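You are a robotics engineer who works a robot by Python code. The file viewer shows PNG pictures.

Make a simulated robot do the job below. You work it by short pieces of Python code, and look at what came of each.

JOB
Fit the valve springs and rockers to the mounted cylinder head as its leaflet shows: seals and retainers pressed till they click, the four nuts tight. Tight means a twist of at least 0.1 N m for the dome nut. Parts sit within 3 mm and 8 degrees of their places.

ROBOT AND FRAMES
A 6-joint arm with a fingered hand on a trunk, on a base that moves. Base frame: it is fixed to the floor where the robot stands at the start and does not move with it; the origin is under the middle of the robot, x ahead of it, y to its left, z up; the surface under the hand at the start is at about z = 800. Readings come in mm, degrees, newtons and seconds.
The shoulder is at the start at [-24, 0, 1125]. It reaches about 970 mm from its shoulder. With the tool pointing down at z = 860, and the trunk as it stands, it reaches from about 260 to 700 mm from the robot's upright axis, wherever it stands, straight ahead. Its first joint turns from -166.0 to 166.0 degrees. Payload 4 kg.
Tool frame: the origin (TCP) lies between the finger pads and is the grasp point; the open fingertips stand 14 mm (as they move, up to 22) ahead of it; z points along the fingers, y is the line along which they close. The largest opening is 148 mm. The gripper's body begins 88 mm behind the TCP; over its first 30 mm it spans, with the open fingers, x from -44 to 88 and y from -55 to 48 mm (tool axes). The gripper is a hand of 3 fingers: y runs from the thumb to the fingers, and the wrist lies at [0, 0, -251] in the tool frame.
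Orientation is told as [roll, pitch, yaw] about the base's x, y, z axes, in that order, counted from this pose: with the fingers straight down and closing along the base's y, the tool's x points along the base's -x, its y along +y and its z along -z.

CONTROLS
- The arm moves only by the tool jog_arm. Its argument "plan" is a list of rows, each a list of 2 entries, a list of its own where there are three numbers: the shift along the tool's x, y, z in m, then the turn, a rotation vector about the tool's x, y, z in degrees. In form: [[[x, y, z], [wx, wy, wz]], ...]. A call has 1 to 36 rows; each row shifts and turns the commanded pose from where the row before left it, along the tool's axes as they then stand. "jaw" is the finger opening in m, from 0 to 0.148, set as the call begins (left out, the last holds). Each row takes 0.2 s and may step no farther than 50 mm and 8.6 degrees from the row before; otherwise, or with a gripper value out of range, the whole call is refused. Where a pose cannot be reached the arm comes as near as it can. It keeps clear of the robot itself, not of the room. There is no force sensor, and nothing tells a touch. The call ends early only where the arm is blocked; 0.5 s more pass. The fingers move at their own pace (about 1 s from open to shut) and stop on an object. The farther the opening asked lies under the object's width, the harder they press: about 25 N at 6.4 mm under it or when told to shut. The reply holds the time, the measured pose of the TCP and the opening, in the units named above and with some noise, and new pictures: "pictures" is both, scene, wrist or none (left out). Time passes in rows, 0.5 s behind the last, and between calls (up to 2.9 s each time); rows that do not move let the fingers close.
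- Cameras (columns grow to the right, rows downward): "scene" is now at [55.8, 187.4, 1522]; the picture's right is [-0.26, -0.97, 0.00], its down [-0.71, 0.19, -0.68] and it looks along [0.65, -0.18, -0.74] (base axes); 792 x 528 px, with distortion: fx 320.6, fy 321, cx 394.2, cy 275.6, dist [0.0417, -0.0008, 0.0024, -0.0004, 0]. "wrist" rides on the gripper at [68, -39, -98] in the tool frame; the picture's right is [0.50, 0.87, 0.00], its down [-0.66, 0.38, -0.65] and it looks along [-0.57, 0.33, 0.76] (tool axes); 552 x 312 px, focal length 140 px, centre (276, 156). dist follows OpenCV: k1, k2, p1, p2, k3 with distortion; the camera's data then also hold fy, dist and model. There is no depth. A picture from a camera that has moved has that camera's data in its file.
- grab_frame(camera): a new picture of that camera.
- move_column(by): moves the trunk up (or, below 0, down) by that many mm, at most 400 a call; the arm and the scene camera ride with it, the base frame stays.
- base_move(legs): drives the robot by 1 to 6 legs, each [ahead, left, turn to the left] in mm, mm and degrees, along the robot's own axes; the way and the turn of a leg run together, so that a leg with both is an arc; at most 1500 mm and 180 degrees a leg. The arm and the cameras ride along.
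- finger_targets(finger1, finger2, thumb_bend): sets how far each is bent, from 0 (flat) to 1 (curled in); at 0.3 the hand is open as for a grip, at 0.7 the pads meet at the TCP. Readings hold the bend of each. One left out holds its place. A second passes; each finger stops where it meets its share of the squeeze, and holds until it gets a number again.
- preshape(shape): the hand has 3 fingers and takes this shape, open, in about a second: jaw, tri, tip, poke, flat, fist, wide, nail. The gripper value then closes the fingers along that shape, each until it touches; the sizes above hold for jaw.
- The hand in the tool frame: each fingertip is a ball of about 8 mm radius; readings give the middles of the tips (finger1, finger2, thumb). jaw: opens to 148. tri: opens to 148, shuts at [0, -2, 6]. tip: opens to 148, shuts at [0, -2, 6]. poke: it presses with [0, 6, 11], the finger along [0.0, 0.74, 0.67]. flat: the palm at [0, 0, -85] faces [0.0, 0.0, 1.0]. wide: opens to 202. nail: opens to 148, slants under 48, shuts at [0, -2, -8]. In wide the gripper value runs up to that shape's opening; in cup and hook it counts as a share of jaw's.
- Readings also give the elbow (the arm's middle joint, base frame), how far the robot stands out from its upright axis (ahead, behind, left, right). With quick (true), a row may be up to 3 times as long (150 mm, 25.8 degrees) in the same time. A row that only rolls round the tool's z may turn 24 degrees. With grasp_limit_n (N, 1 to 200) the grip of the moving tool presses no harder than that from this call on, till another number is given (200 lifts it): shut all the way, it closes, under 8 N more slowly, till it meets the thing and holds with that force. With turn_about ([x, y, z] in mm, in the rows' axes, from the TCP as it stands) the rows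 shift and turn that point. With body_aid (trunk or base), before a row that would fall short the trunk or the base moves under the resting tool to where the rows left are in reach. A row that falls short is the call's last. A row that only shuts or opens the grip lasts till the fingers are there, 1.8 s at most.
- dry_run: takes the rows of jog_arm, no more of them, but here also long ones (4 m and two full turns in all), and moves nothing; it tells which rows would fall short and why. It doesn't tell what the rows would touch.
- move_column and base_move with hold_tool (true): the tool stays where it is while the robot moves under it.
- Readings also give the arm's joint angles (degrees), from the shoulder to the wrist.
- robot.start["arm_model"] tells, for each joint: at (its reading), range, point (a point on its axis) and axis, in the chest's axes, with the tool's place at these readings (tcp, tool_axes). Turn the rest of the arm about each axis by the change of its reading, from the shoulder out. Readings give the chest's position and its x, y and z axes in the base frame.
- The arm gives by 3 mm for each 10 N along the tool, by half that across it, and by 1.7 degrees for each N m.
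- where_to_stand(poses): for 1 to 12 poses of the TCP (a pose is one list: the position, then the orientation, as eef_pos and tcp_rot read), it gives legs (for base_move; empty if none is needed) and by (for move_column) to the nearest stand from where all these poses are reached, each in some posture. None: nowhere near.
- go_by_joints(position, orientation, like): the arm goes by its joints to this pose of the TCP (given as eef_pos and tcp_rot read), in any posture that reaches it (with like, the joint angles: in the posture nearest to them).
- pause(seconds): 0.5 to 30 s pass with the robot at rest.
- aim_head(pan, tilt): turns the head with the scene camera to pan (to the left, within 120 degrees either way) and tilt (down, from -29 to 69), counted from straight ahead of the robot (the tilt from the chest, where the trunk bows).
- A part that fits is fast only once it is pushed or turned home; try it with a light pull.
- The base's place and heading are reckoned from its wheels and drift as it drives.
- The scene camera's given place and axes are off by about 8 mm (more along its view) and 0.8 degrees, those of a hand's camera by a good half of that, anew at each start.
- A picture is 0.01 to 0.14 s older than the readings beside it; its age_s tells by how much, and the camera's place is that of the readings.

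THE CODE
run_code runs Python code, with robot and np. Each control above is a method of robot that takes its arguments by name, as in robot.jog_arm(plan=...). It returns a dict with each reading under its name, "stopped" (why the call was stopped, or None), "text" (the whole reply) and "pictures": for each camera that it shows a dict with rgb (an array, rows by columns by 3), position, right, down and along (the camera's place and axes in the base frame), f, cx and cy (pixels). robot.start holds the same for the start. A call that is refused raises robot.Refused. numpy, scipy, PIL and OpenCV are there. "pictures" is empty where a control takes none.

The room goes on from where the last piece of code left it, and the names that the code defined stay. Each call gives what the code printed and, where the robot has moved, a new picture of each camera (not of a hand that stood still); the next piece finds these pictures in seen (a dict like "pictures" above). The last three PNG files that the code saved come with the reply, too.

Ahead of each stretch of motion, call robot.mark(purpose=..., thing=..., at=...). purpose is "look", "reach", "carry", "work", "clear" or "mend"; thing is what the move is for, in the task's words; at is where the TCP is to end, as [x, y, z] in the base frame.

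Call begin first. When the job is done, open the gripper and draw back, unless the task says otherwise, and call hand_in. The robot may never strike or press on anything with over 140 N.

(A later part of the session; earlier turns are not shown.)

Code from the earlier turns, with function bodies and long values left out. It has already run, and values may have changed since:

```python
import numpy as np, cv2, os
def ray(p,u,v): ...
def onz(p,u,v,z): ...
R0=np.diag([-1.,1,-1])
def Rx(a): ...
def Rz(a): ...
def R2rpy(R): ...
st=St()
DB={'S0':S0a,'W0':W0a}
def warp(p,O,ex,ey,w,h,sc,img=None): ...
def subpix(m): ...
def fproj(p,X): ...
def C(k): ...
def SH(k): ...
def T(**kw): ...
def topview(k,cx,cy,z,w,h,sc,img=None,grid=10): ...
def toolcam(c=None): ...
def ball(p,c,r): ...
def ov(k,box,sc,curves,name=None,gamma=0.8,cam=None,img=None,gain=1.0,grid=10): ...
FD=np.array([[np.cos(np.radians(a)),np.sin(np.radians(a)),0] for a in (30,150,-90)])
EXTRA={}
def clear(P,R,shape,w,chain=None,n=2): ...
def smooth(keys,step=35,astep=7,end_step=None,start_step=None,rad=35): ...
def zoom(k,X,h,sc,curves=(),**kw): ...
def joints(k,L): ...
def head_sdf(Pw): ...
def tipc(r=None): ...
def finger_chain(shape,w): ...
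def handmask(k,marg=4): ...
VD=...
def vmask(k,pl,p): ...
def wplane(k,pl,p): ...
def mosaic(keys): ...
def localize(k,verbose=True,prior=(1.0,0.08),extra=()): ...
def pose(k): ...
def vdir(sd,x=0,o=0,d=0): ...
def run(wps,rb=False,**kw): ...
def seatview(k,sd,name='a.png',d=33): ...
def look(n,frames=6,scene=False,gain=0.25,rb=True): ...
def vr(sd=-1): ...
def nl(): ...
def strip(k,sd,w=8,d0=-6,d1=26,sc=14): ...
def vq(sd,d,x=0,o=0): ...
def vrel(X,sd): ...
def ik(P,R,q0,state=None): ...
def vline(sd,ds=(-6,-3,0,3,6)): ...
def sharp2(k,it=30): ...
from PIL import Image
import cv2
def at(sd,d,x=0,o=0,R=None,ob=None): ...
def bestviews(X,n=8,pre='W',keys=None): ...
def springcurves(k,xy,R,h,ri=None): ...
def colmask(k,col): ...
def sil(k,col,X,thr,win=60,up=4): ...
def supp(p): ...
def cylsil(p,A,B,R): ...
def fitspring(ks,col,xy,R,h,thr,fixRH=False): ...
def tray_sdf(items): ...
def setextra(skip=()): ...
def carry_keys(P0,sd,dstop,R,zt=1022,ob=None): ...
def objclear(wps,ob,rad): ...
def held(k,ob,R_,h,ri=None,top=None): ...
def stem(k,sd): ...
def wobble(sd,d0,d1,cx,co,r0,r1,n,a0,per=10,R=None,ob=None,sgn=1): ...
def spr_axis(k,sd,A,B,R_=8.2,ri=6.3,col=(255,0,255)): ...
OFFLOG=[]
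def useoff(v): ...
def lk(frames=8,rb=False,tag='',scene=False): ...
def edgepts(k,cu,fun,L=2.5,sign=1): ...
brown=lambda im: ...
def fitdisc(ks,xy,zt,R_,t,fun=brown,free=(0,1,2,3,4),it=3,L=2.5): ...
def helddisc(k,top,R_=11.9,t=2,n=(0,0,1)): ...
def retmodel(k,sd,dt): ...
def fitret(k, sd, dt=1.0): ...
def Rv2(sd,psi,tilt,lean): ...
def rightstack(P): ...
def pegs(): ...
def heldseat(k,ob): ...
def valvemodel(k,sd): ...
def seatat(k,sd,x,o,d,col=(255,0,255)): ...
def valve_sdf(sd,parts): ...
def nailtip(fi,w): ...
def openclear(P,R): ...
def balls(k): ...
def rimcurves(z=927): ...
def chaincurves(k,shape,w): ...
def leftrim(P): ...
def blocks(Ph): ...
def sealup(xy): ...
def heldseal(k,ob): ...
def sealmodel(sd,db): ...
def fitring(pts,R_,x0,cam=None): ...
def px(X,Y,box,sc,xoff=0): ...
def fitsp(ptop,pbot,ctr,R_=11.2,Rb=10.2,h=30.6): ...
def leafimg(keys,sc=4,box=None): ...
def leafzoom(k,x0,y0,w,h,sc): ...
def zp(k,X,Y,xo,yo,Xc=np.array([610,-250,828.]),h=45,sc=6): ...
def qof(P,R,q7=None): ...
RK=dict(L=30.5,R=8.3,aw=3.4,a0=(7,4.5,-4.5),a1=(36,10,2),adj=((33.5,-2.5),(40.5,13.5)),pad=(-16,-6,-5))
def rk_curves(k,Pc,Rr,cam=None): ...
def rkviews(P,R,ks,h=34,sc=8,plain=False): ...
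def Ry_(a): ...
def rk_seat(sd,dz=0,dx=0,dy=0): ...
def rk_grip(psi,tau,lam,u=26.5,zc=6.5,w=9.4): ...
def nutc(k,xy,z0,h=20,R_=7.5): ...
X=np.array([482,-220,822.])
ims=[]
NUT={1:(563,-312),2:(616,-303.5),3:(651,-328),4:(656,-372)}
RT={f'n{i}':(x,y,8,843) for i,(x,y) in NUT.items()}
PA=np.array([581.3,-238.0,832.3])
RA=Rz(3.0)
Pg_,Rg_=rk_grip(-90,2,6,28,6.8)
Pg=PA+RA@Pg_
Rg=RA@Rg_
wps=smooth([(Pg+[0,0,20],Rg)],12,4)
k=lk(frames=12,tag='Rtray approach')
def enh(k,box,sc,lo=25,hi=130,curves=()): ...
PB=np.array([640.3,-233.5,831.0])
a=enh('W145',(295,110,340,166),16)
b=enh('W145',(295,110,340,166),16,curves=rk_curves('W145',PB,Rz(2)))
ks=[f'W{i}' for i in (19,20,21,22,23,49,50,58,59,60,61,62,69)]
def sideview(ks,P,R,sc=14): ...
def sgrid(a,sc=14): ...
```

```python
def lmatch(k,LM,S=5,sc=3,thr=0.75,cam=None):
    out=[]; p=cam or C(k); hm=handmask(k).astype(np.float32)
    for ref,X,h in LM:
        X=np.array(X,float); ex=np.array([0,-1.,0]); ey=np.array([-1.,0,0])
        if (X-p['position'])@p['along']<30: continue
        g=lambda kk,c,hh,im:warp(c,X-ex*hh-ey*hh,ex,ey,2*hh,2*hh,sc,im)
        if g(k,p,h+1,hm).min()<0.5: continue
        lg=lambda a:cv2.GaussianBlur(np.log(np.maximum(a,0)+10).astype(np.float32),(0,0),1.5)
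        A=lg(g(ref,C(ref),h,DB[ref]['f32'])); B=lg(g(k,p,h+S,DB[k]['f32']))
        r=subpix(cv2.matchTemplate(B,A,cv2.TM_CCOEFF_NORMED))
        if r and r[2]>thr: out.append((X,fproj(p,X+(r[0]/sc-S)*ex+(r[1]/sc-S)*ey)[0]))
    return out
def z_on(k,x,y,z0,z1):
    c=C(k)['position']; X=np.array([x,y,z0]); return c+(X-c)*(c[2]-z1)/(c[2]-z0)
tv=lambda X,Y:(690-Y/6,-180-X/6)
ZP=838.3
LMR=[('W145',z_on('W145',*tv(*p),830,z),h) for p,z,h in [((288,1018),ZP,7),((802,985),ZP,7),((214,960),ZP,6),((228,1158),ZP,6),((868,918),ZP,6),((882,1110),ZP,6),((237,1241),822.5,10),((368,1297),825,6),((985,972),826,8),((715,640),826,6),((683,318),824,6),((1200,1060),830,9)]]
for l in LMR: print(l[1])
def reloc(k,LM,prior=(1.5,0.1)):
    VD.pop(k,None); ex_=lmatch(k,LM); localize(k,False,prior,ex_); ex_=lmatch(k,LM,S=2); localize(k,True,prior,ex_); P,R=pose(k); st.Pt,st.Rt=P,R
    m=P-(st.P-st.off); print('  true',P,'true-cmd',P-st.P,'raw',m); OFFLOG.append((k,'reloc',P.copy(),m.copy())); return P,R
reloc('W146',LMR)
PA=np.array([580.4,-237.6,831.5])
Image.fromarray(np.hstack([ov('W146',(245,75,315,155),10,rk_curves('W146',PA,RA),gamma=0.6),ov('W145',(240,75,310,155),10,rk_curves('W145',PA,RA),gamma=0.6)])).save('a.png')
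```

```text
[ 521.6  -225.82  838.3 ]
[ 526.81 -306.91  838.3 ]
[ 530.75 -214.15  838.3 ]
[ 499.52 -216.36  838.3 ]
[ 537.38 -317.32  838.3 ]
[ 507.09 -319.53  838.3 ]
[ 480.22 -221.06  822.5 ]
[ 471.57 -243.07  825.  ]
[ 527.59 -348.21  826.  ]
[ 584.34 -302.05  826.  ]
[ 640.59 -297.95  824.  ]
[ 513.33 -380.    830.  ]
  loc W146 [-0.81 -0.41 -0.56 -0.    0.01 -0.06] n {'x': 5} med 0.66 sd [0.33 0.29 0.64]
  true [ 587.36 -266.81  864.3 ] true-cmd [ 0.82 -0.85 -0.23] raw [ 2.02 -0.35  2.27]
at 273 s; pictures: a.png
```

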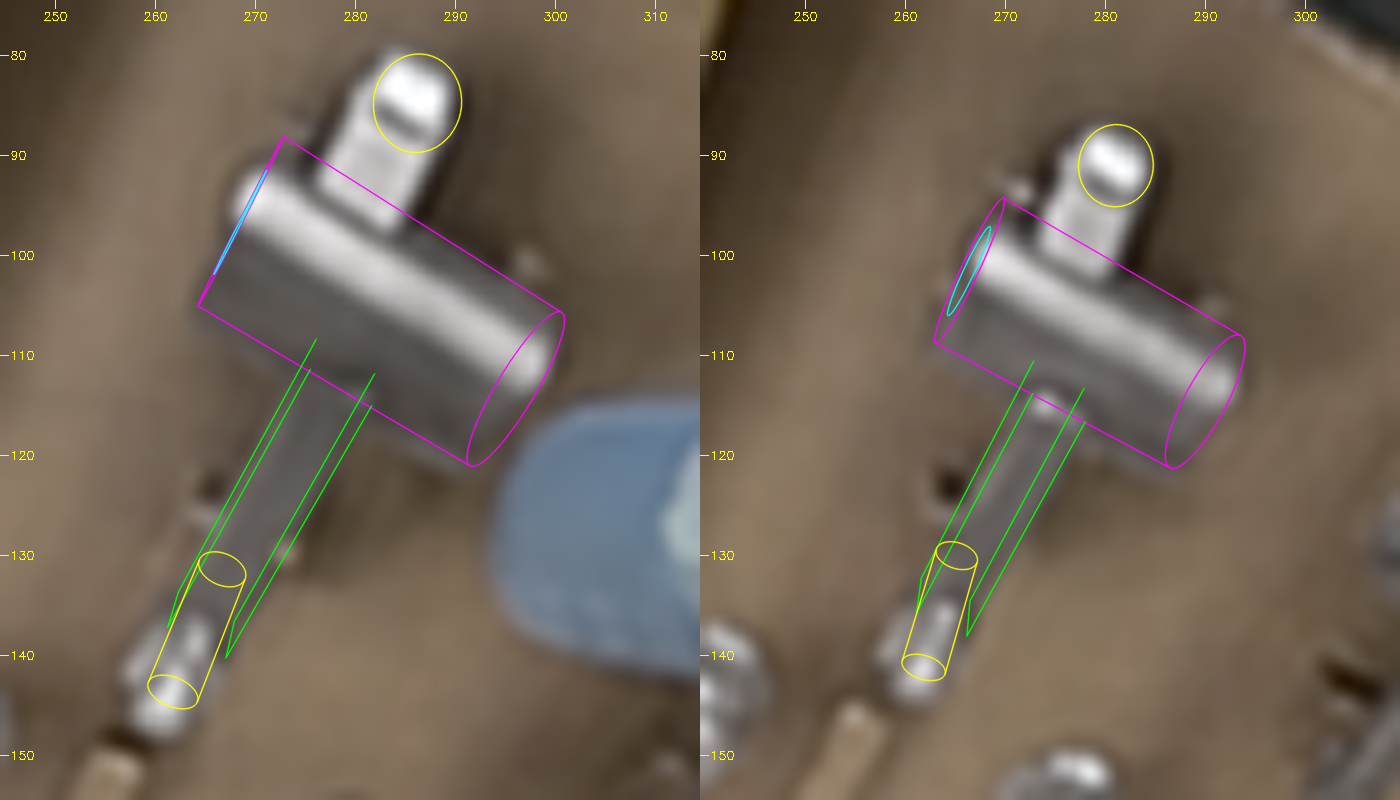

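```python
PA=np.array([580.0,-238.6,831.5]); RA=Rz(2.5)
RK.update(a0=(7,8,1),a1=(34,9.5,3.5),adj=((33.5,-2.5),(41.5,16.5)))
for z in (830,832,834):
    print(z,[ (RA.T@(onz(C('W146'),*p,z)-PA)).round(1) for p in [(263.6,125.2),(274,130.2),(264,122)]],[ (RA.T@(onz(C('W145'),*p,z)-PA)).round(1) for p in [(263.3,124.8)]])
print([ (RA.T@(onz(C('W146'),*p,840)-PA)).round(1) for p in [(272.5,114),(280,117.5),(264.5,130),(270.5,133.5)]])
print([ (RA.T@(onz(C('W146'),*p,843)-PA)).round(1) for p in [(257,141),(266.5,144)]])
Image.fromarray(np.hstack([enh('W146',(250,105,290,152),20,60,160),enh('W145',(250,105,290,152),20,60,160)])).save('a.png')
```

```text
830 [array([ -5.7, -27.3,  -1.5]), array([  6.6, -26.5,  -1.5]), array([ -6.9, -23.9,  -1.5])] [array([ -4.9, -26.5,  -1.5])]
832 [array([ -5.8, -26.4,   0.5]), array([  6.2, -25.6,   0.5]), array([ -7.1, -23. ,   0.5])] [array([ -5.2, -25.5,   0.5])]
834 [array([ -6. , -25.5,   2.5]), array([  5.9, -24.7,   2.5]), array([ -7.2, -22.1,   2.5])] [array([ -5.6, -24.5,   2.5])]
[array([-4.6, -8.3,  8.5]), array([ 3.1, -7.5,  8.5]), array([ -3.4, -26.8,   8.5]), array([  3.6, -27. ,   8.5])]
[array([ -4.6, -40.5,  11.5]), array([  5.5, -38.4,  11.5])]
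at 273 s; pictures: a.png
```

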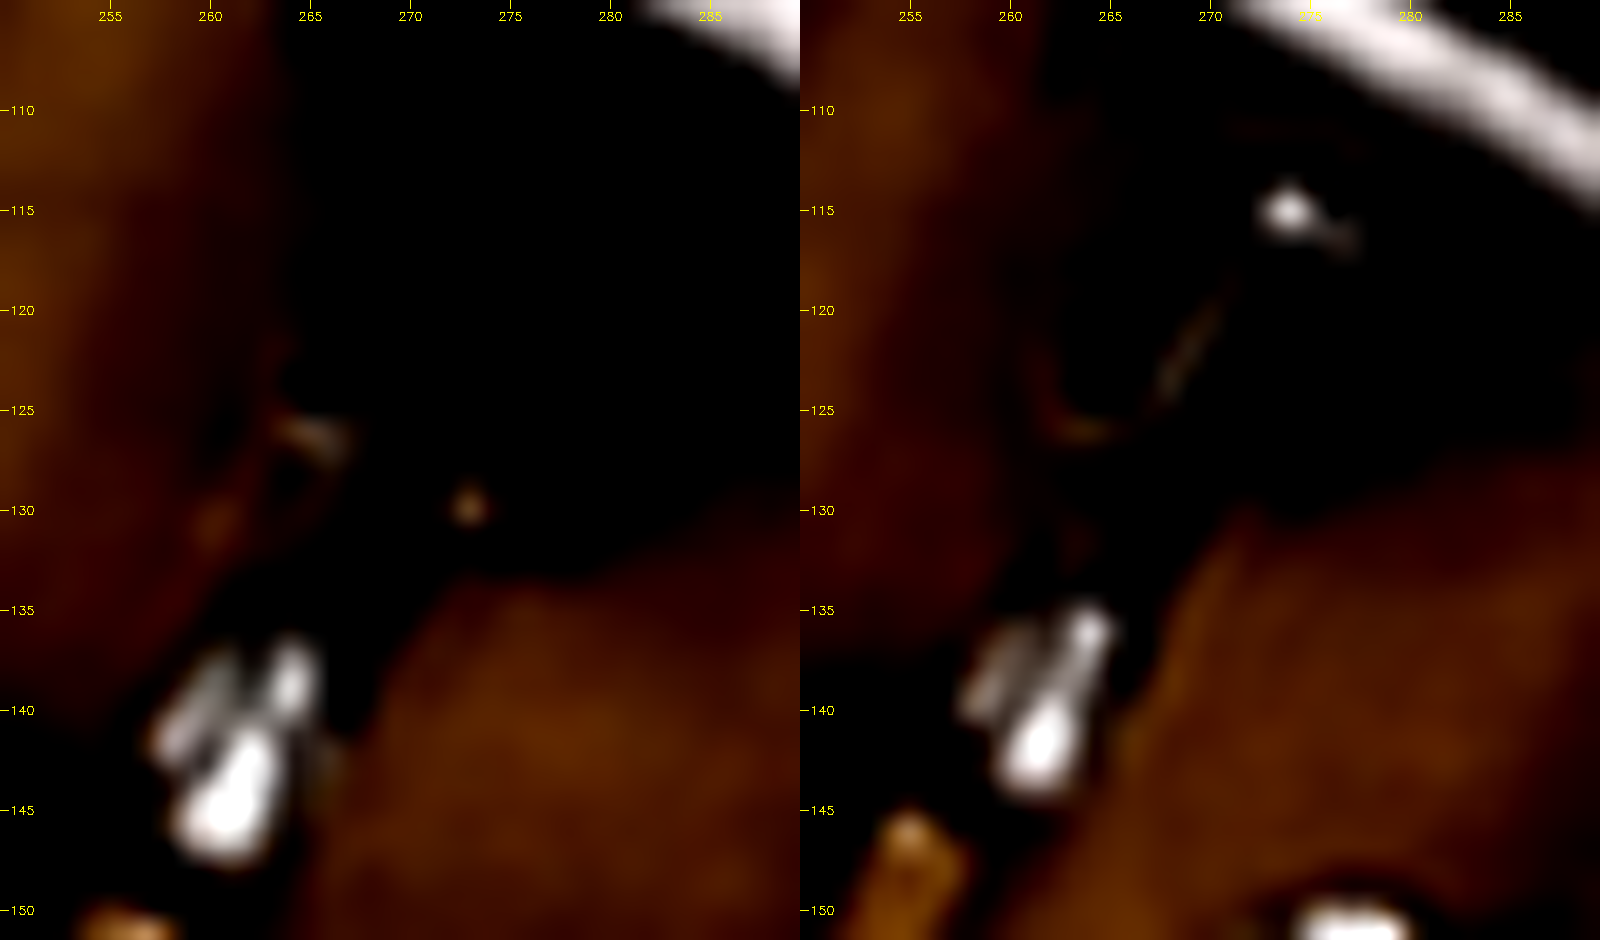

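```python
r=robot.finger_targets(finger1=0.685,finger2=0.685,thumb_bend=0.55); st.last=r; print(r['fingertips'],r['bend'],r['grip_width'],r['shape'])
k=look(nl(),10,rb=False); P,R=reloc(k,LMR)
Image.fromarray(ov(k,(130,70,410,230),6,[ball(C(k),P+R@np.array(t),8) for t in r['fingertips']]+rk_curves(k,PA,RA),gamma=0.7)).save('a.png')
```

```text
[[10.1, 5.3, 6.4], [-10.1, 6.1, 5.5], [0.1, -36.0, 6.4]] [0.68, 0.68, 0.55] 28.3 fingers
no matches
  true [ 588.25 -266.36  864.87] true-cmd [ 1.72 -0.41  0.34] [ 0.07 -0.34  0.14]
  loc W147 [-0.58 -0.16  0.15  0.    0.01 -0.02] n {'x': 3} med 0.91 sd [0.4  0.32 1.08]
  true [ 587.63 -266.53  865.02] true-cmd [ 1.1  -0.58  0.49] raw [ 2.3  -0.08  2.99]
at 274 s; pictures: scene, wrist, a.png
```

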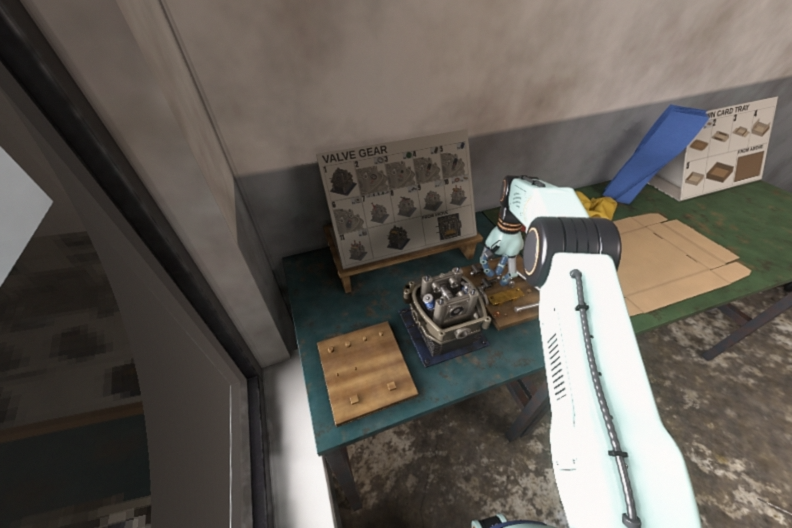

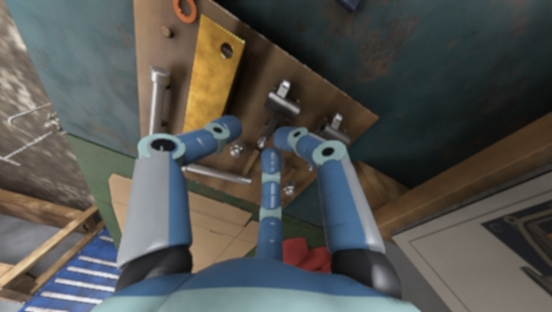

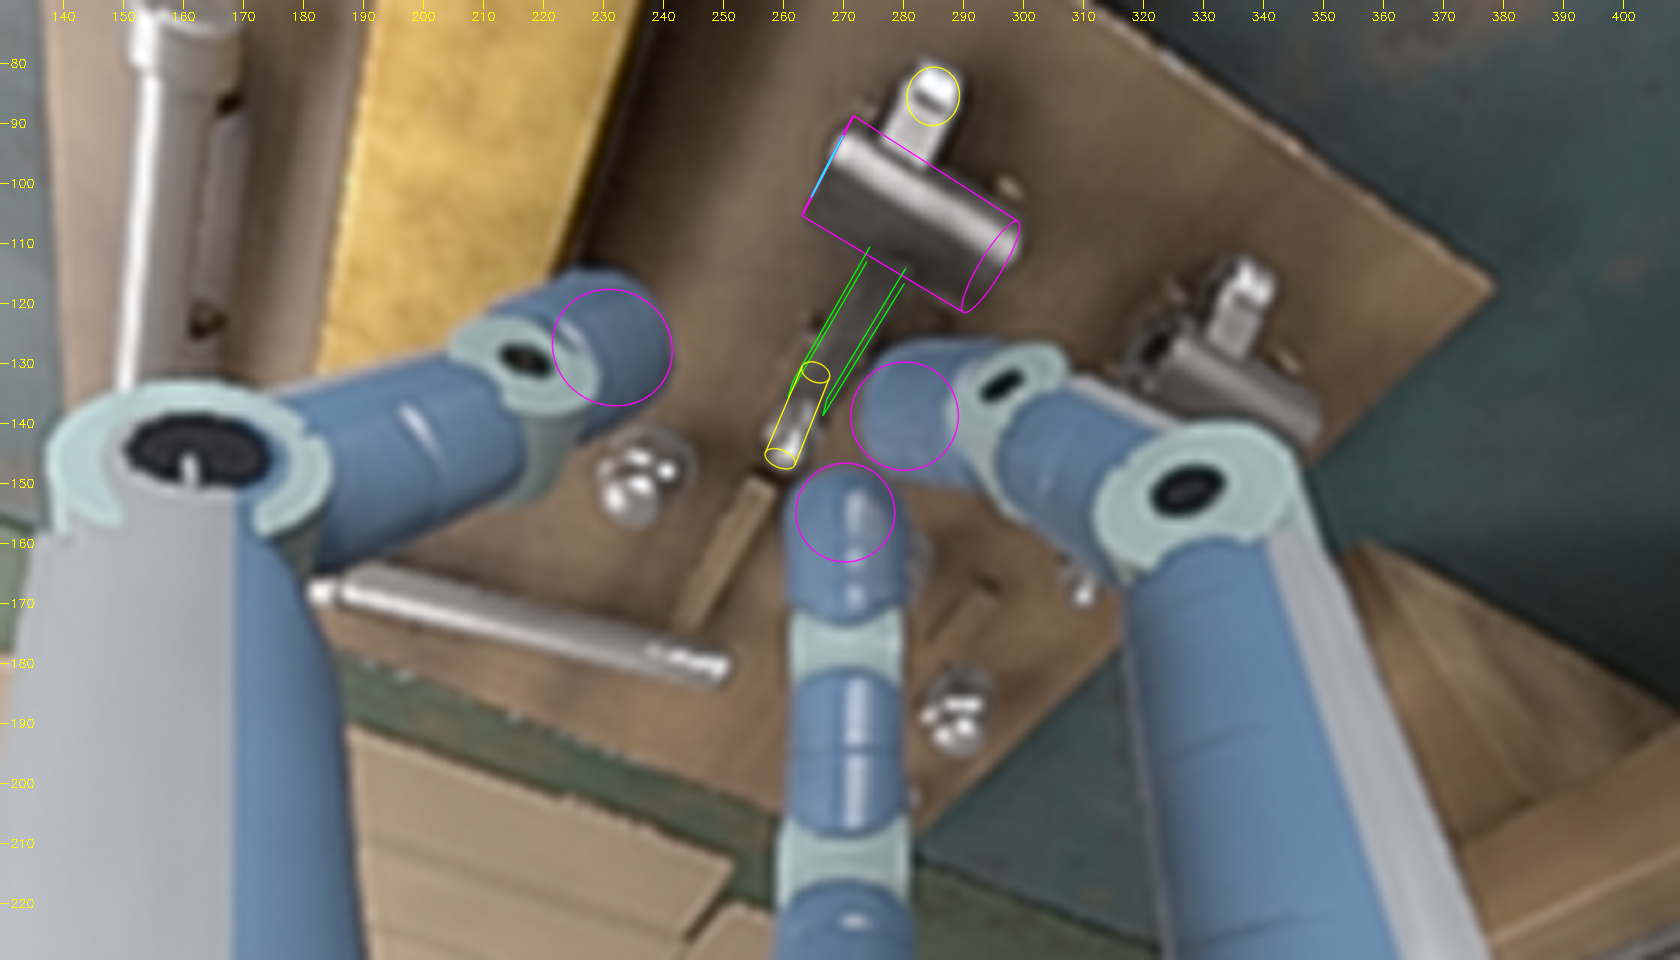

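```python
print(FD)
tc=toolcam()
def jrz(uv,fi,off):
    o,r_=ray(tc,*uv); d=FD[fi]; n=np.cross([0,0,1.],d); n*=np.sign(n@o); X=o+r_*(off-n@o)/(n@r_); return np.array([X@d,X[2]]).round(1)
for off in (9,10.5,12):
    print(off,'f1',jrz((296.3,133.5),0,off),jrz((327.3,151.3),0,off),'th',jrz((217,129.3),2,off),jrz((162.5,144.3),2,off))
Image.fromarray(np.hstack([ov(kk,(170,90,370,200),4,[],gamma=0.7) for kk in ['W146','W36']])).save('a.png')
for kk in ['W31','W32','W33','W34','W35','W36','W38','W39']: print(kk,DB[kk]['state']['shape'],DB[kk]['state']['fingertips'])
```

```text
[[ 0.87  0.5   0.  ]
 [-0.87  0.5   0.  ]
 [ 0.   -1.    0.  ]]
9 f1 [ 29.  -10.8] [ 43.3 -40.3] th [ 43.5 -16.1] [ 60.4 -44.1]
10.5 f1 [ 29.4 -13.2] [ 43.3 -41.9] th [ 43.2 -18.1] [ 59.7 -45.5]
12 f1 [ 29.8 -15.7] [ 43.3 -43.5] th [ 43.  -20.2] [ 59.  -46.8]
W31 tip [[16.0, 9.9, 6.5], [-16.3, 9.3, 6.3], [0.0, -19.0, 6.2]]
W32 tip [[16.0, 9.9, 6.5], [-16.3, 9.3, 6.3], [0.0, -19.0, 6.2]]
W33 tip [[7.2, 3.9, 2.5], [-7.4, 4.1, 3.1], [0.6, -5.4, 2.8]]
W34 tip [[7.0, 4.4, 4.0], [-7.4, 4.1, 3.1], [0.6, -5.4, 2.8]]
W35 tip [[15.5, 9.1, 6.3], [-16.3, 9.8, 6.0], [0.2, -18.2, 6.3]]
W36 tip [[9.3, 5.2, 5.4], [-10.0, 6.5, 5.0], [0.4, -11.4, 5.1]]
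W38 nail [[18.5, 10.0, -7.5], [-16.2, 9.9, -7.8], [0.1, -24.5, -9.5]]
W39 nail [[16.3, 9.4, -7.9], [-16.2, 10.1, -8.0], [-0.7, -19.8, -8.1]]
at 274 s; pictures: a.png
```

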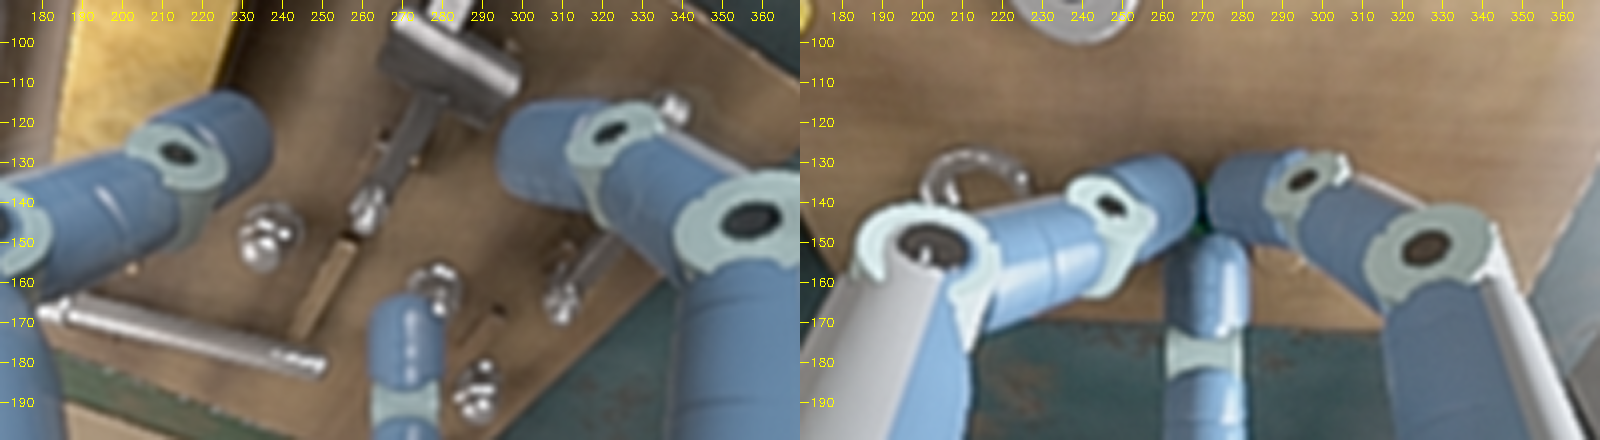

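```python
print('W36 th',jrz((247.3,140.8),2,10.5),jrz((202.3,150.5),2,10.5),'f1',jrz((295,134.3),0,10.5),jrz((326,151.3),0,10.5))
def chain_tip(r): return np.array([(35,-92),(43.3+(r-11.4)*0.67,-41.5-(r-11.4)*0.15),(29.0+(r-11.4)*0.58,-12.7-(r-11.4)*0.19),(r,5.8)])
def chain_nail(r): return finger_chain('nail',2*(r-8))
def hand3(rs,fun=chain_tip):
    P=[];Rr=[];L=[]
    for fi,(d,r_) in enumerate(zip(FD,rs)):
        ch=fun(r_)
        for j,(r0,r1) in enumerate([(12,11),(11,10),(10,8)]):
            for t in np.linspace(0,1,8):
                q=ch[j]*(1-t)+ch[j+1]*t; P.append(d*q[0]+[0,0,q[1]]); Rr.append(r0+(r1-r0)*t); L.append(f'f{fi}l{j}')
    P.append([68,-39,-105]); Rr.append(22); L.append('cam'); P.append([0,0,-125]); Rr.append(48); L.append('palm')
    return np.array(P,float),np.array(Rr),L
def clear3(P,R,rs,fun=chain_tip,n=2):
    Q,Rr,L=hand3(rs,fun); D=head_sdf(P+Q@R.T); return sorted([(round(float((v-Rr).min()),1),k,L[int(np.argmin(v-Rr))]) for k,v in D.items()])[:n]
def check3(wps,rs,fun=chain_tip):
    c=[clear3(a[0],a[1],rs,fun,1)[0] for a in wps]; i=int(np.argmin([x[0] for x in c])); print('rows',len(wps),'min clear',c[i],'at row',i); return c[i][0]
def rk_grip(psi,tau,lam,u=28.5,zc=6.5,yc=-5.0):
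    R=Rx(tau)@Rz(psi)@R0@Rx(lam); return np.array([0,-u,zc])-R@np.array([0,yc,5.8]),R
for u in (28,30):
  for tau in (0,8):
    for lam in (0,4,8,12,16):
        Pg_,Rg_=rk_grip(-90,tau,lam,u); o=[]
        for dz in (0,3,6):
            Ps,Rs=rk_seat(-1,dz); o.append((clear3(Ps+Rs@Pg_,Rs@Rg_,(9.5,9.5,14.5),n=1)[0],clear3(Ps+Rs@Pg_,Rs@Rg_,(12.5,12.5,18),n=1)[0][0]))
        print(u,tau,lam,o)
```

```text
W36 th [ 22.6 -16.6] [ 43.9 -40.5] f1 [ 28.4 -13.5] [ 42.8 -41.5]
28 0 0 [((-2.2, 'tower', 'f2l2'), -3.6), ((-0.3, 'tower', 'f2l2'), -1.7), ((1.8, 'tower', 'f2l2'), 0.2)]
28 0 4 [((-0.5, 'tower', 'f2l2'), -1.9), ((1.3, 'tower', 'f2l2'), -0.2), ((3.0, 'tower', 'f0l2'), 1.6)]
28 0 8 [((-0.8, 'tower', 'f0l2'), -0.9), ((0.4, 'tower', 'f0l2'), 0.1), ((1.7, 'tower', 'f0l2'), 1.3)]
28 0 12 [((-1.8, 'tower', 'f0l2'), -1.8), ((-0.9, 'tower', 'f0l2'), -1.0), ((0.5, 'tower', 'f0l2'), 0.2)]
28 0 16 [((-2.9, 'tower', 'f0l1'), -3.0), ((-2.1, 'tower', 'f0l2'), -2.0), ((-0.6, 'tower', 'f0l2'), -1.0)]
28 8 0 [((-1.4, 'tower', 'f2l2'), -2.8), ((0.3, 'tower', 'f2l2'), -1.1), ((2.2, 'tower', 'f2l2'), 0.7)]
28 8 4 [((0.2, 'tower', 'f2l2'), -1.1), ((1.9, 'tower', 'f2l2'), 0.4), ((3.6, 'tower', 'f2l2'), 2.0)]
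28 8 8 [((-0.2, 'tower', 'f0l2'), -0.5), ((1.2, 'tower', 'f0l2'), 0.9), ((3.0, 'tower', 'f0l2'), 2.3)]
28 8 12 [((-1.6, 'tower', 'f0l2'), -1.6), ((0.0, 'tower', 'f0l2'), -0.3), ((1.7, 'tower', 'f0l2'), 1.2)]
28 8 16 [((-2.8, 'tower', 'f0l2'), -2.8), ((-1.2, 'tower', 'f0l2'), -1.5), ((0.5, 'tower', 'f0l2'), 0.2)]
30 0 0 [((-1.5, 'tower', 'f2l2'), -2.7), ((0.4, 'tower', 'f2l2'), -0.8), ((2.5, 'tower', 'f2l2'), 0.9)]
30 0 4 [((-0.2, 'tower', 'f0l2'), -1.1), ((1.2, 'tower', 'f0l2'), 0.5), ((2.7, 'tower', 'f0l2'), 2.1)]
30 0 8 [((-1.5, 'tower', 'f0l2'), -1.7), ((-0.2, 'tower', 'f0l2'), -0.6), ((1.4, 'tower', 'f0l2'), 0.9)]
30 0 12 [((-2.8, 'tower', 'f0l1'), -2.9), ((-1.6, 'tower', 'f0l2'), -1.7), ((0.1, 'tower', 'f0l2'), -0.4)]
30 0 16 [((-4.1, 'tower', 'f0l1'), -3.8), ((-2.9, 'tower', 'f0l2'), -3.0), ((-1.3, 'tower', 'f0l2'), -1.6)]
30 8 0 [((-0.4, 'tower', 'f2l2'), -1.5), ((1.2, 'tower', 'f2l2'), -0.0), ((3.1, 'tower', 'f2l2'), 1.6)]
30 8 4 [((0.9, 'tower', 'f0l2'), 0.0), ((2.4, 'tower', 'f0l2'), 1.3), ((4.0, 'tower', 'f0l2'), 2.8)]
30 8 8 [((-0.6, 'tower', 'f0l2'), -0.9), ((1.1, 'tower', 'f0l2'), 0.6), ((3.0, 'tower', 'f0l2'), 2.2)]
30 8 12 [((-2.1, 'tower', 'f0l2'), -2.3), ((-0.2, 'tower', 'f0l2'), -0.8), ((1.6, 'tower', 'f0l2'), 1.1)]
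30 8 16 [((-3.4, 'tower', 'f0l2'), -3.6), ((-1.7, 'tower', 'f0l2'), -2.0), ((0.3, 'tower', 'f0l2'), -0.2)]
at 274 s; pictures: none, as the robot has not moved
```

```python
def chain_thumb(r): return np.array([(35,-92),(43.9+(r-11.4)*0.64,-40.5-(r-11.4)*0.2),(22.6+(r-11.4)*0.84,-16.6-(r-11.4)*0.06),(r,5.8)])
def hand3(rs,fun=chain_tip):
    P=[];Rr=[];L=[]
    for fi,(d,r_) in enumerate(zip(FD,rs)):
        ch=chain_thumb(r_) if (fi==2 and fun is chain_tip) else fun(r_)
        for j,(r0,r1) in enumerate([(12,11),(11,10),(10,8)]):
            for t in np.linspace(0,1,8):
                q=ch[j]*(1-t)+ch[j+1]*t; P.append(d*q[0]+[0,0,q[1]]); Rr.append(r0+(r1-r0)*t); L.append(f'f{fi}l{j}')
    P.append([68,-39,-105]); Rr.append(22); L.append('cam'); P.append([0,0,-125]); Rr.append(48); L.append('palm')
    return np.array(P,float),np.array(Rr),L
for lam in (-3,0,2):
    Pg_,Rg_=rk_grip(-90,2,lam,28.5); o=[]
    for dz in (0,3):
        Ps,Rs=rk_seat(-1,dz); o.append((clear3(Ps+Rs@Pg_,Rs@Rg_,(9.5,9.5,14.5),n=2),clear3(Ps+Rs@Pg_,Rs@Rg_,(12.5,12.5,18),n=1)[0][0]))
    print(lam,o)
useoff([2.0,-0.3,2.3])
Pg_,Rg_=rk_grip(-90,1,0,28.5,6.5,-10.3); Pg=PA+RA@Pg_; Rg=RA@Rg_; print(Pg,clear3(Pg,Rg,(11.4,11.4,36)))
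wps=smooth([(Pg+[0.5,0,12],Rg),(Pg,Rg)],7,3,end_step=3,rad=5)
r=run(wps)
k=look(nl(),10,rb=False); P,R=reloc(k,LMR); print('TCP in rocker',RA.T@(P-PA),'want',Pg_)
Image.fromarray(np.hstack([ov(k,(230,85,320,175),9,balls(k)+rk_curves(k,PA,RA),gamma=0.6),ov(k,(230,85,320,175),9,[],gamma=0.6)])).save('a.png')
```

```text
-3 [([(1.4, 'R', 'f2l2'), (1.7, 'tower', 'f2l2')], -0.8), ([(3.2, 'tower', 'f2l2'), (4.2, 'R', 'f2l2')], 0.6)]
0 [([(1.4, 'R', 'f0l2'), (1.7, 'tower', 'f0l2')], 0.4), ([(2.9, 'tower', 'f0l2'), (4.2, 'R', 'f0l2')], 1.6)]
2 [([(1.1, 'R', 'f0l2'), (1.1, 'tower', 'f0l2')], 0.7), ([(2.3, 'tower', 'f0l2'), (3.9, 'R', 'f0l2')], 1.9)]
[ 591.54 -266.72  843.8 ] [(4.4, 'rtray', 'f1l2'), (29.1, 'flange', 'cam')]
t 275.6 pos [592.8, -269.7, 842.8] rot [0.0, 0.7, -87.4] w 28.3 stop None | err [ 1.26 -2.98 -1.  ] aerr [-0.3  -0.01  0.1 ] | q [23.9, 59.6, 0.0, 54.6, 4.4, 59.2, -28.6]
  tips [[10.1, 5.3, 6.4], [-10.1, 6.1, 5.5], [0.1, -36.0, 6.4]] [0.68, 0.68, 0.55]
no matches
  true [ 590.05 -267.38  843.08] true-cmd [-1.49 -0.66 -0.71] [-0.23  0.04  0.19]
  loc W148 [ 0.29 -0.56 -0.03 -0.   -0.    0.01] n {'x': 2} med 0.39 sd [0.4  0.32 1.27]
  true [ 590.36 -267.94  843.06] true-cmd [-1.18 -1.21 -0.74] raw [ 0.82 -1.51  1.56]
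TCP in rocker [  9.07 -29.76  11.56] want [ 10.3 -28.6  12.3]
at 276 s; pictures: scene, wrist, a.png
```

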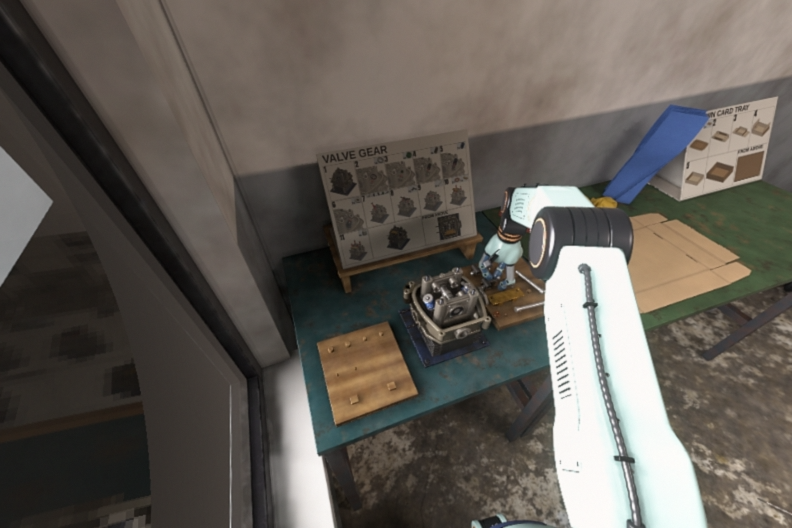

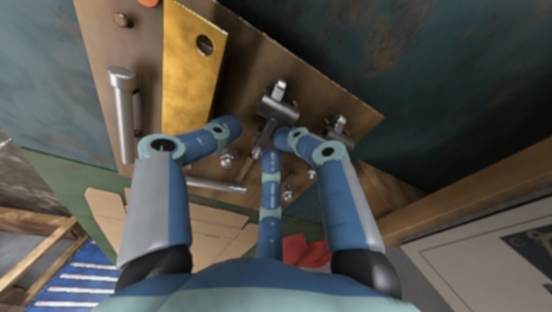

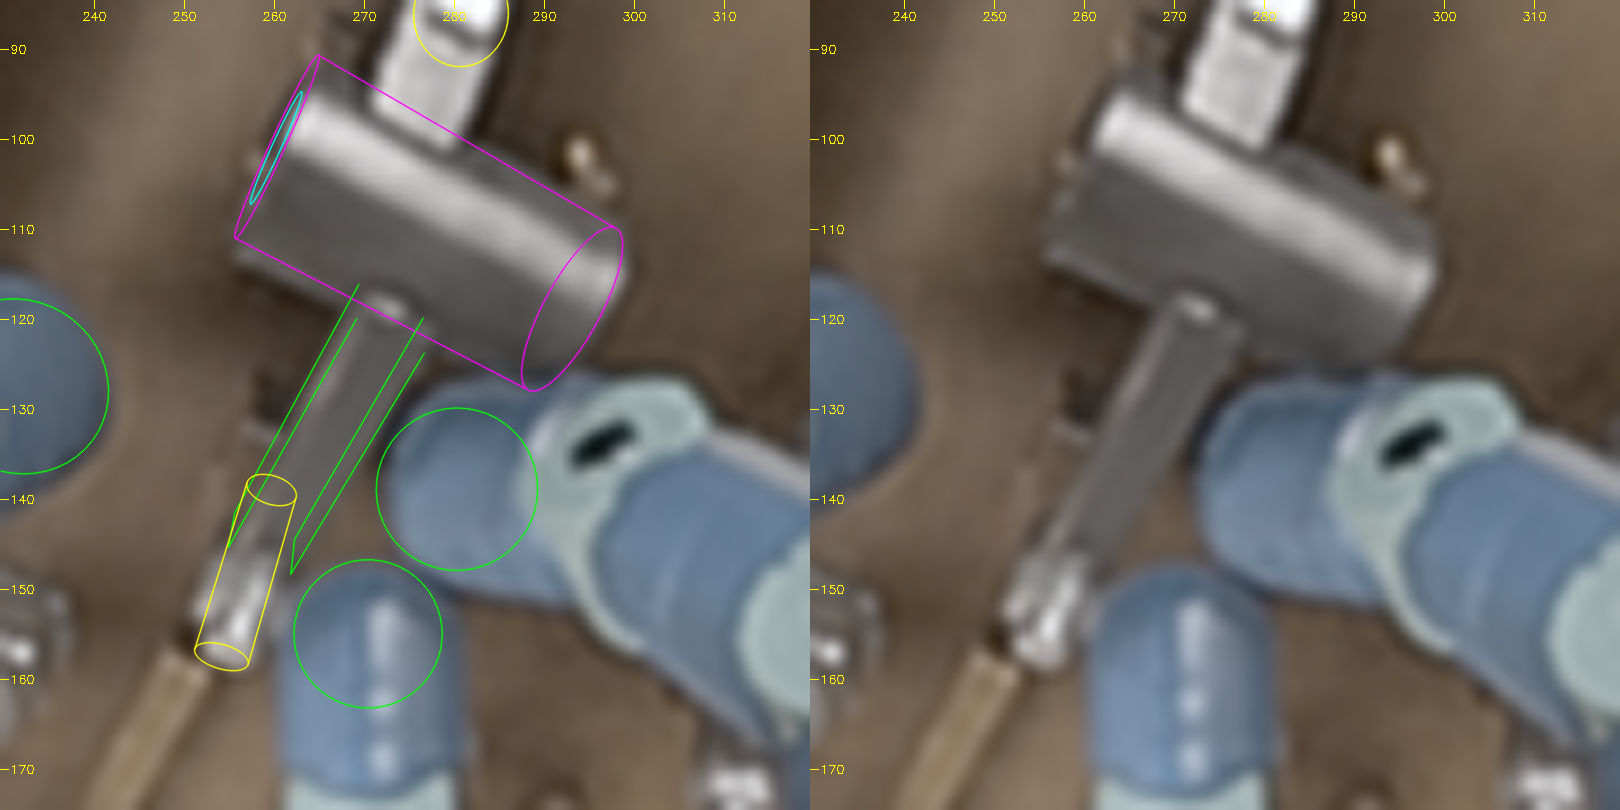

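```python
P1=st.P+RA@[-2.0,0.3,0.3]
r=run([(st.P+(P1-st.P)*t,Rg,50) for t in (0.3,0.7,1)],hold=3,jaw=0.0,grasp_limit_n=15)
k=look(nl(),10,rb=False); P,R=reloc(k,LMR); print('TCP in rocker',RA.T@(P-PA))
Image.fromarray(np.hstack([ov(k,(230,85,320,175),9,balls(k)+rk_curves(k,PA,RA),gamma=0.6),ov(k,(230,85,320,175),9,[],gamma=0.6)])).save('a.png')
```

```text
t 278.2 pos [591.5, -268.3, 844.5] rot [0.2, 0.8, -87.3] w 8.6 stop None | err [ 1.97 -1.79  0.4 ] aerr [-0.19 -0.21  0.2 ] | q [23.9, 59.3, 0.0, 55.0, 4.4, 59.0, -28.7]
  tips [[4.9, -1.4, 4.7], [-4.6, -0.1, 5.9], [-0.5, -15.1, 3.4]] [0.72, 0.71, 0.64]
no matches
  true [ 590.87 -267.55  844.06] true-cmd [ 1.35 -1.03 -0.04] [-0.24 -0.19  0.12]
  loc W149 [-0.48  0.05 -0.04  0.    0.    0.01] n {'x': 2} med 0.63 sd [0.45 0.37 1.33]
  true [ 590.4  -267.49  844.01] true-cmd [ 0.87 -0.98 -0.09] raw [ 2.87 -1.28  2.21]
TCP in rocker [  9.13 -29.32  12.51]
at 278 s; pictures: scene, wrist, a.png
```

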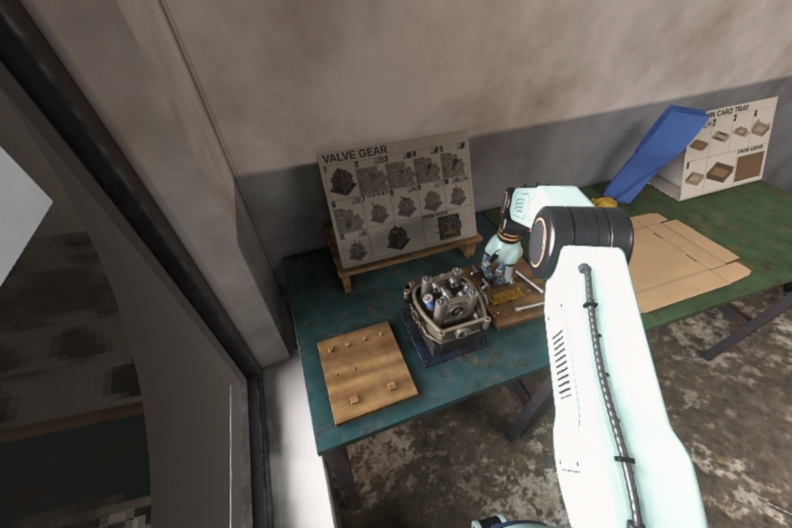

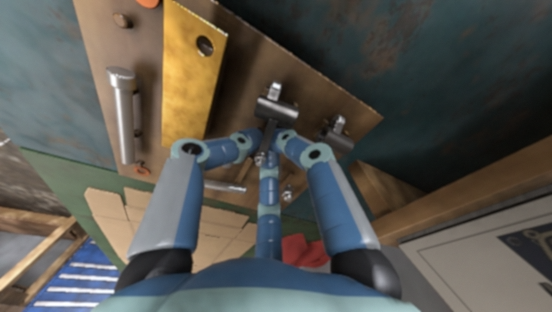

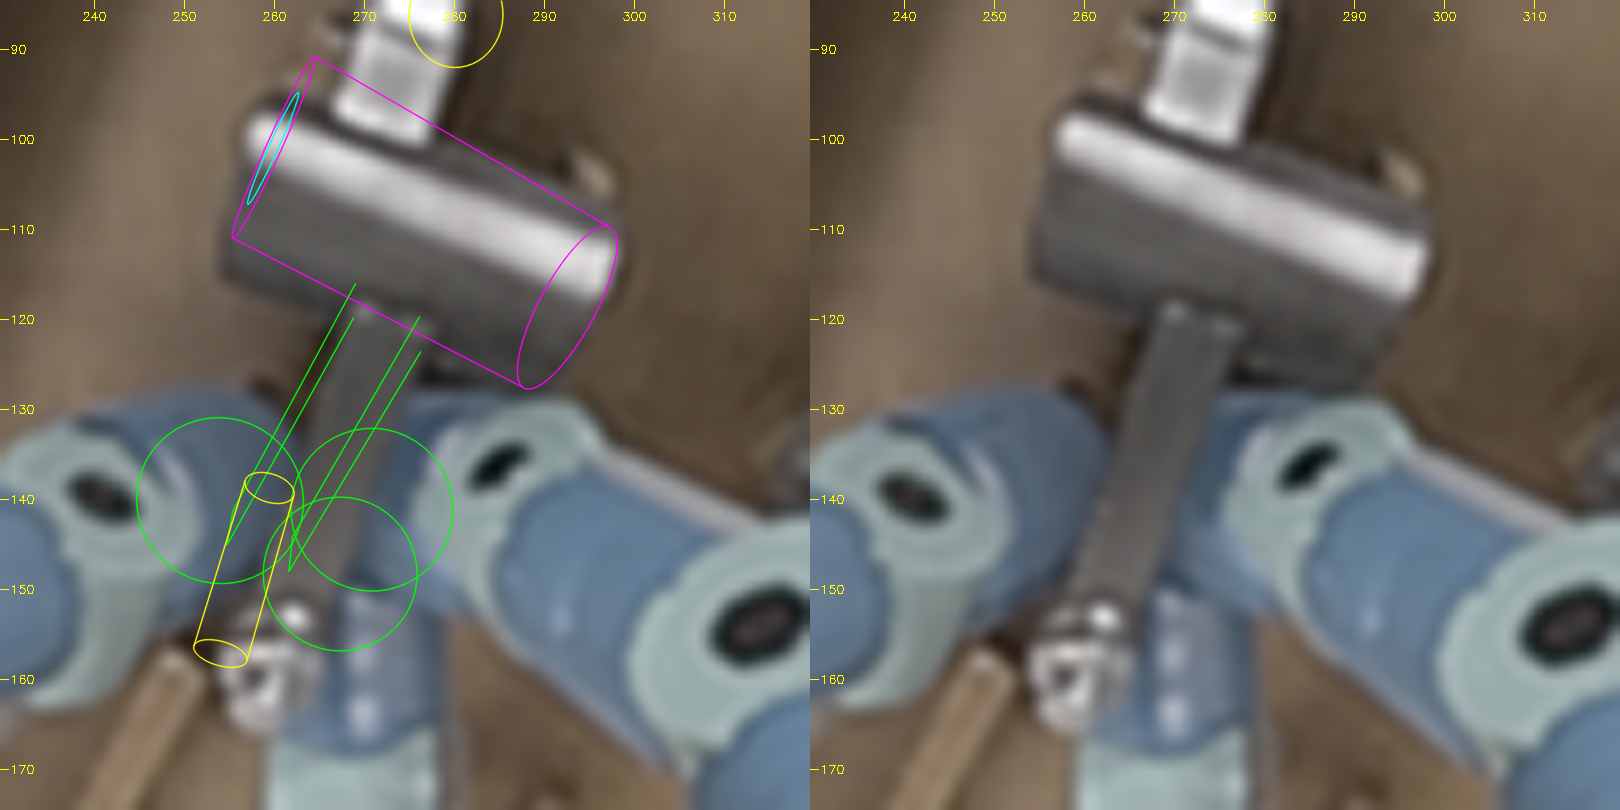

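```python
Image.fromarray(np.hstack([ov('W148',(240,70,310,175),12,[],gamma=0.6,grid=5),ov('W149',(240,70,310,175),12,[],gamma=0.6,grid=5)])).save('a.png')
s_=lk(frames=16,scene=True); sk='S'+s_[1:]
Image.fromarray(zoom(sk,PA,30,14,rk_curves(sk,PA,RA),gamma=0.7)).save('b.png')
```

```text
no matches
  true [ 590.87 -267.55  844.06] true-cmd [ 1.35 -1.03 -0.04] [-0.24 -0.19  0.12]
  raw offset [ 3.35 -1.33  2.26]
at 278 s; pictures: a.png, b.png
```

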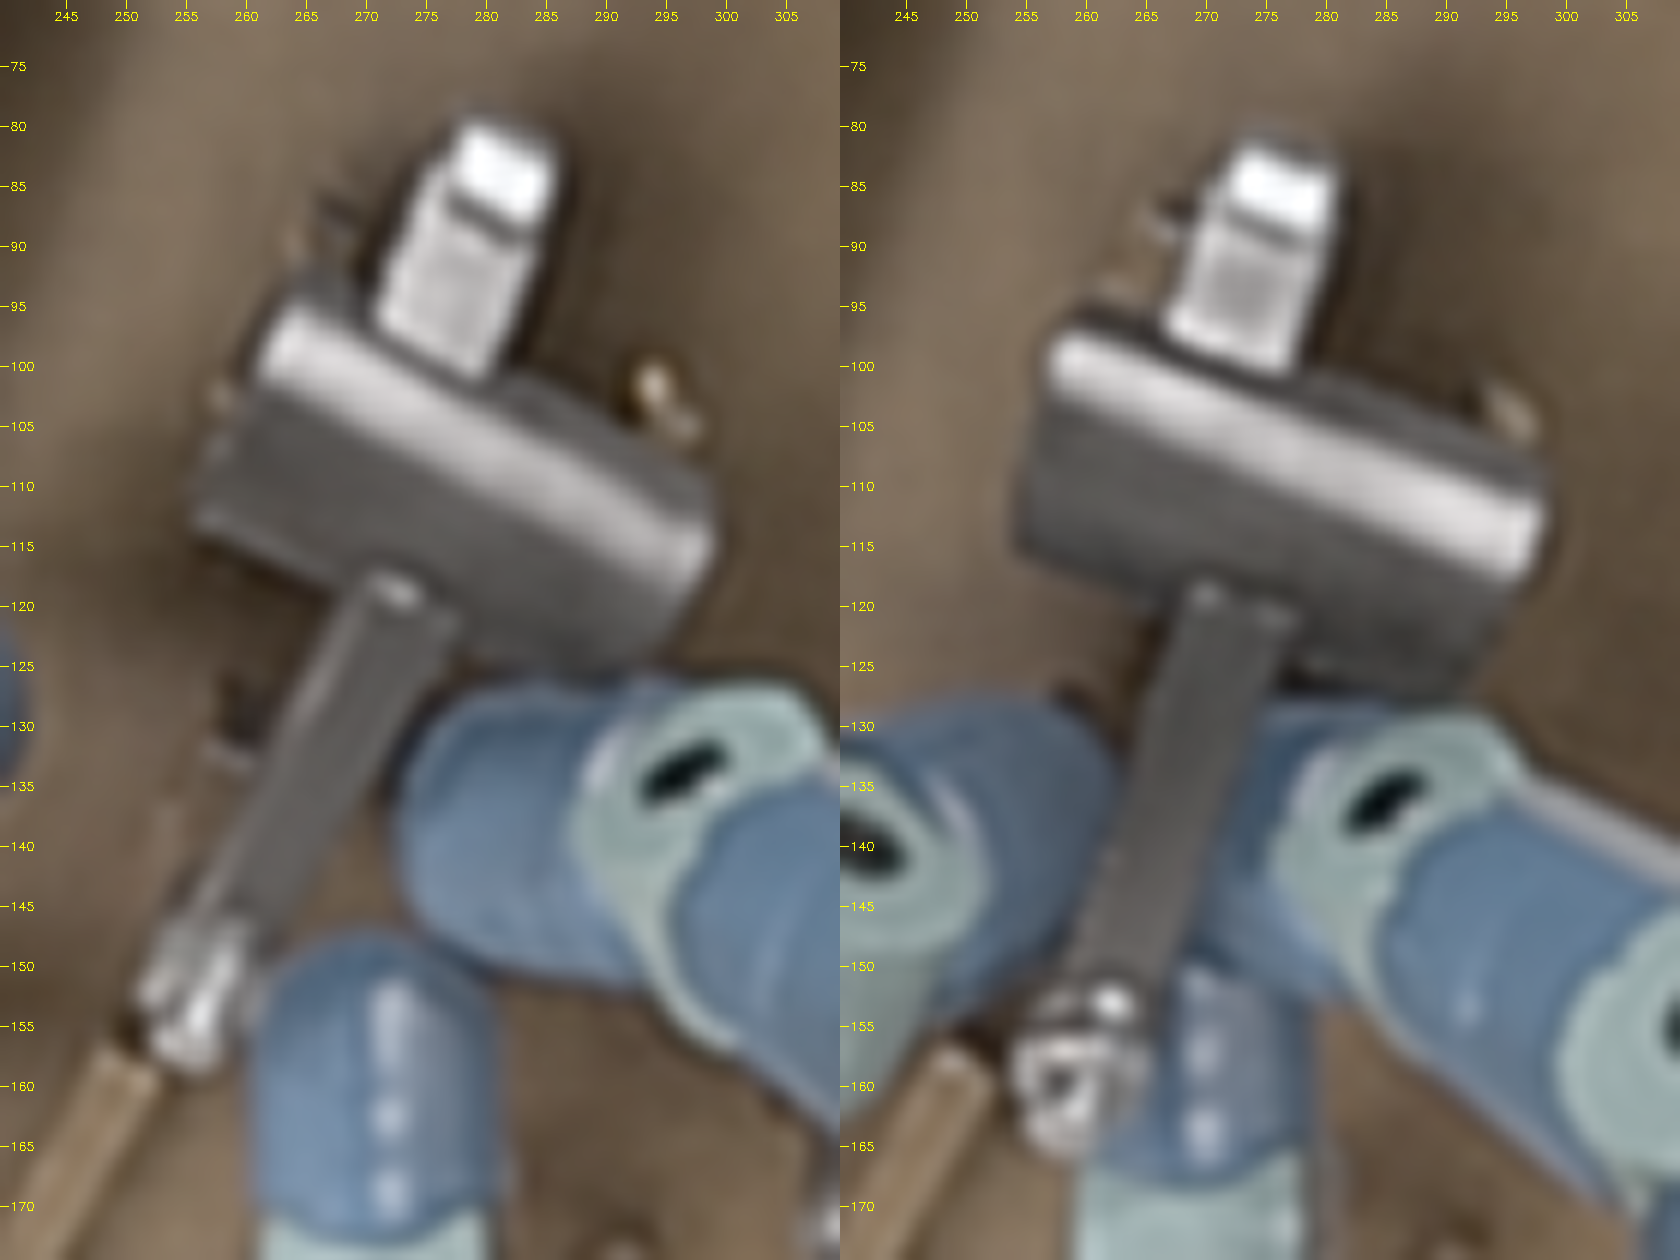

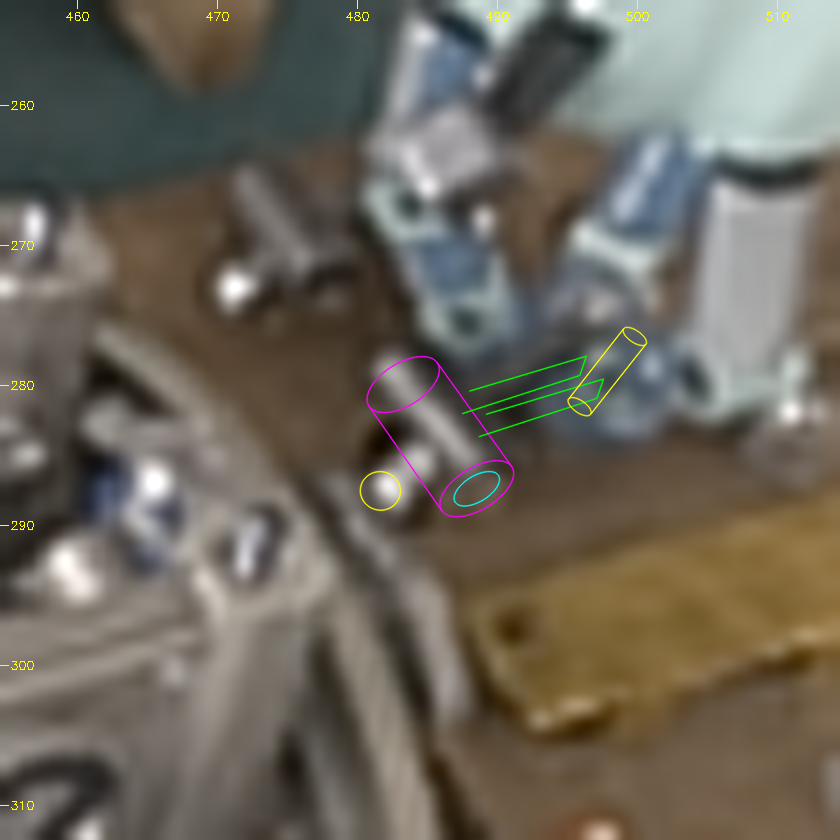

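```python
robot.mark(purpose='mend',thing='rocker',at=[float(v) for v in st.P])
r=robot.finger_targets(finger1=0.672,finger2=0.665,thumb_bend=0.60); st.last=r; print(r['fingertips'],r['bend'],r['grip_width'],r['shape'])
k=look(nl(),10,rb=False); P,R=reloc(k,LMR); print('TCP in rocker',RA.T@(P-PA))
Image.fromarray(np.hstack([ov(k,(235,70,310,175),11,balls(k)+rk_curves(k,PA,RA),gamma=0.6,grid=5),ov(k,(235,70,310,175),11,[],gamma=0.6,grid=5)])).save('a.png')
```

```text
[[10.4, 6.8, 5.7], [-13.7, 6.9, 5.3], [-0.6, -26.5, 5.5]] [0.67, 0.66, 0.6] 19.5 fingers
no matches
  true [ 590.6  -268.17  843.76] true-cmd [ 1.08 -1.66 -0.34] [-0.26 -0.03  0.13]
  loc W151 [-0.92  1.05 -0.22  0.01  0.01  0.01] n {'x': 2} med 0.35 sd [0.4  0.33 1.24]
  true [ 589.68 -267.1   843.52] true-cmd [ 0.15 -0.59 -0.58] raw [ 2.15 -0.89  1.72]
TCP in rocker [  8.43 -28.89  12.02]
at 279 s; pictures: scene, wrist, a.png
```

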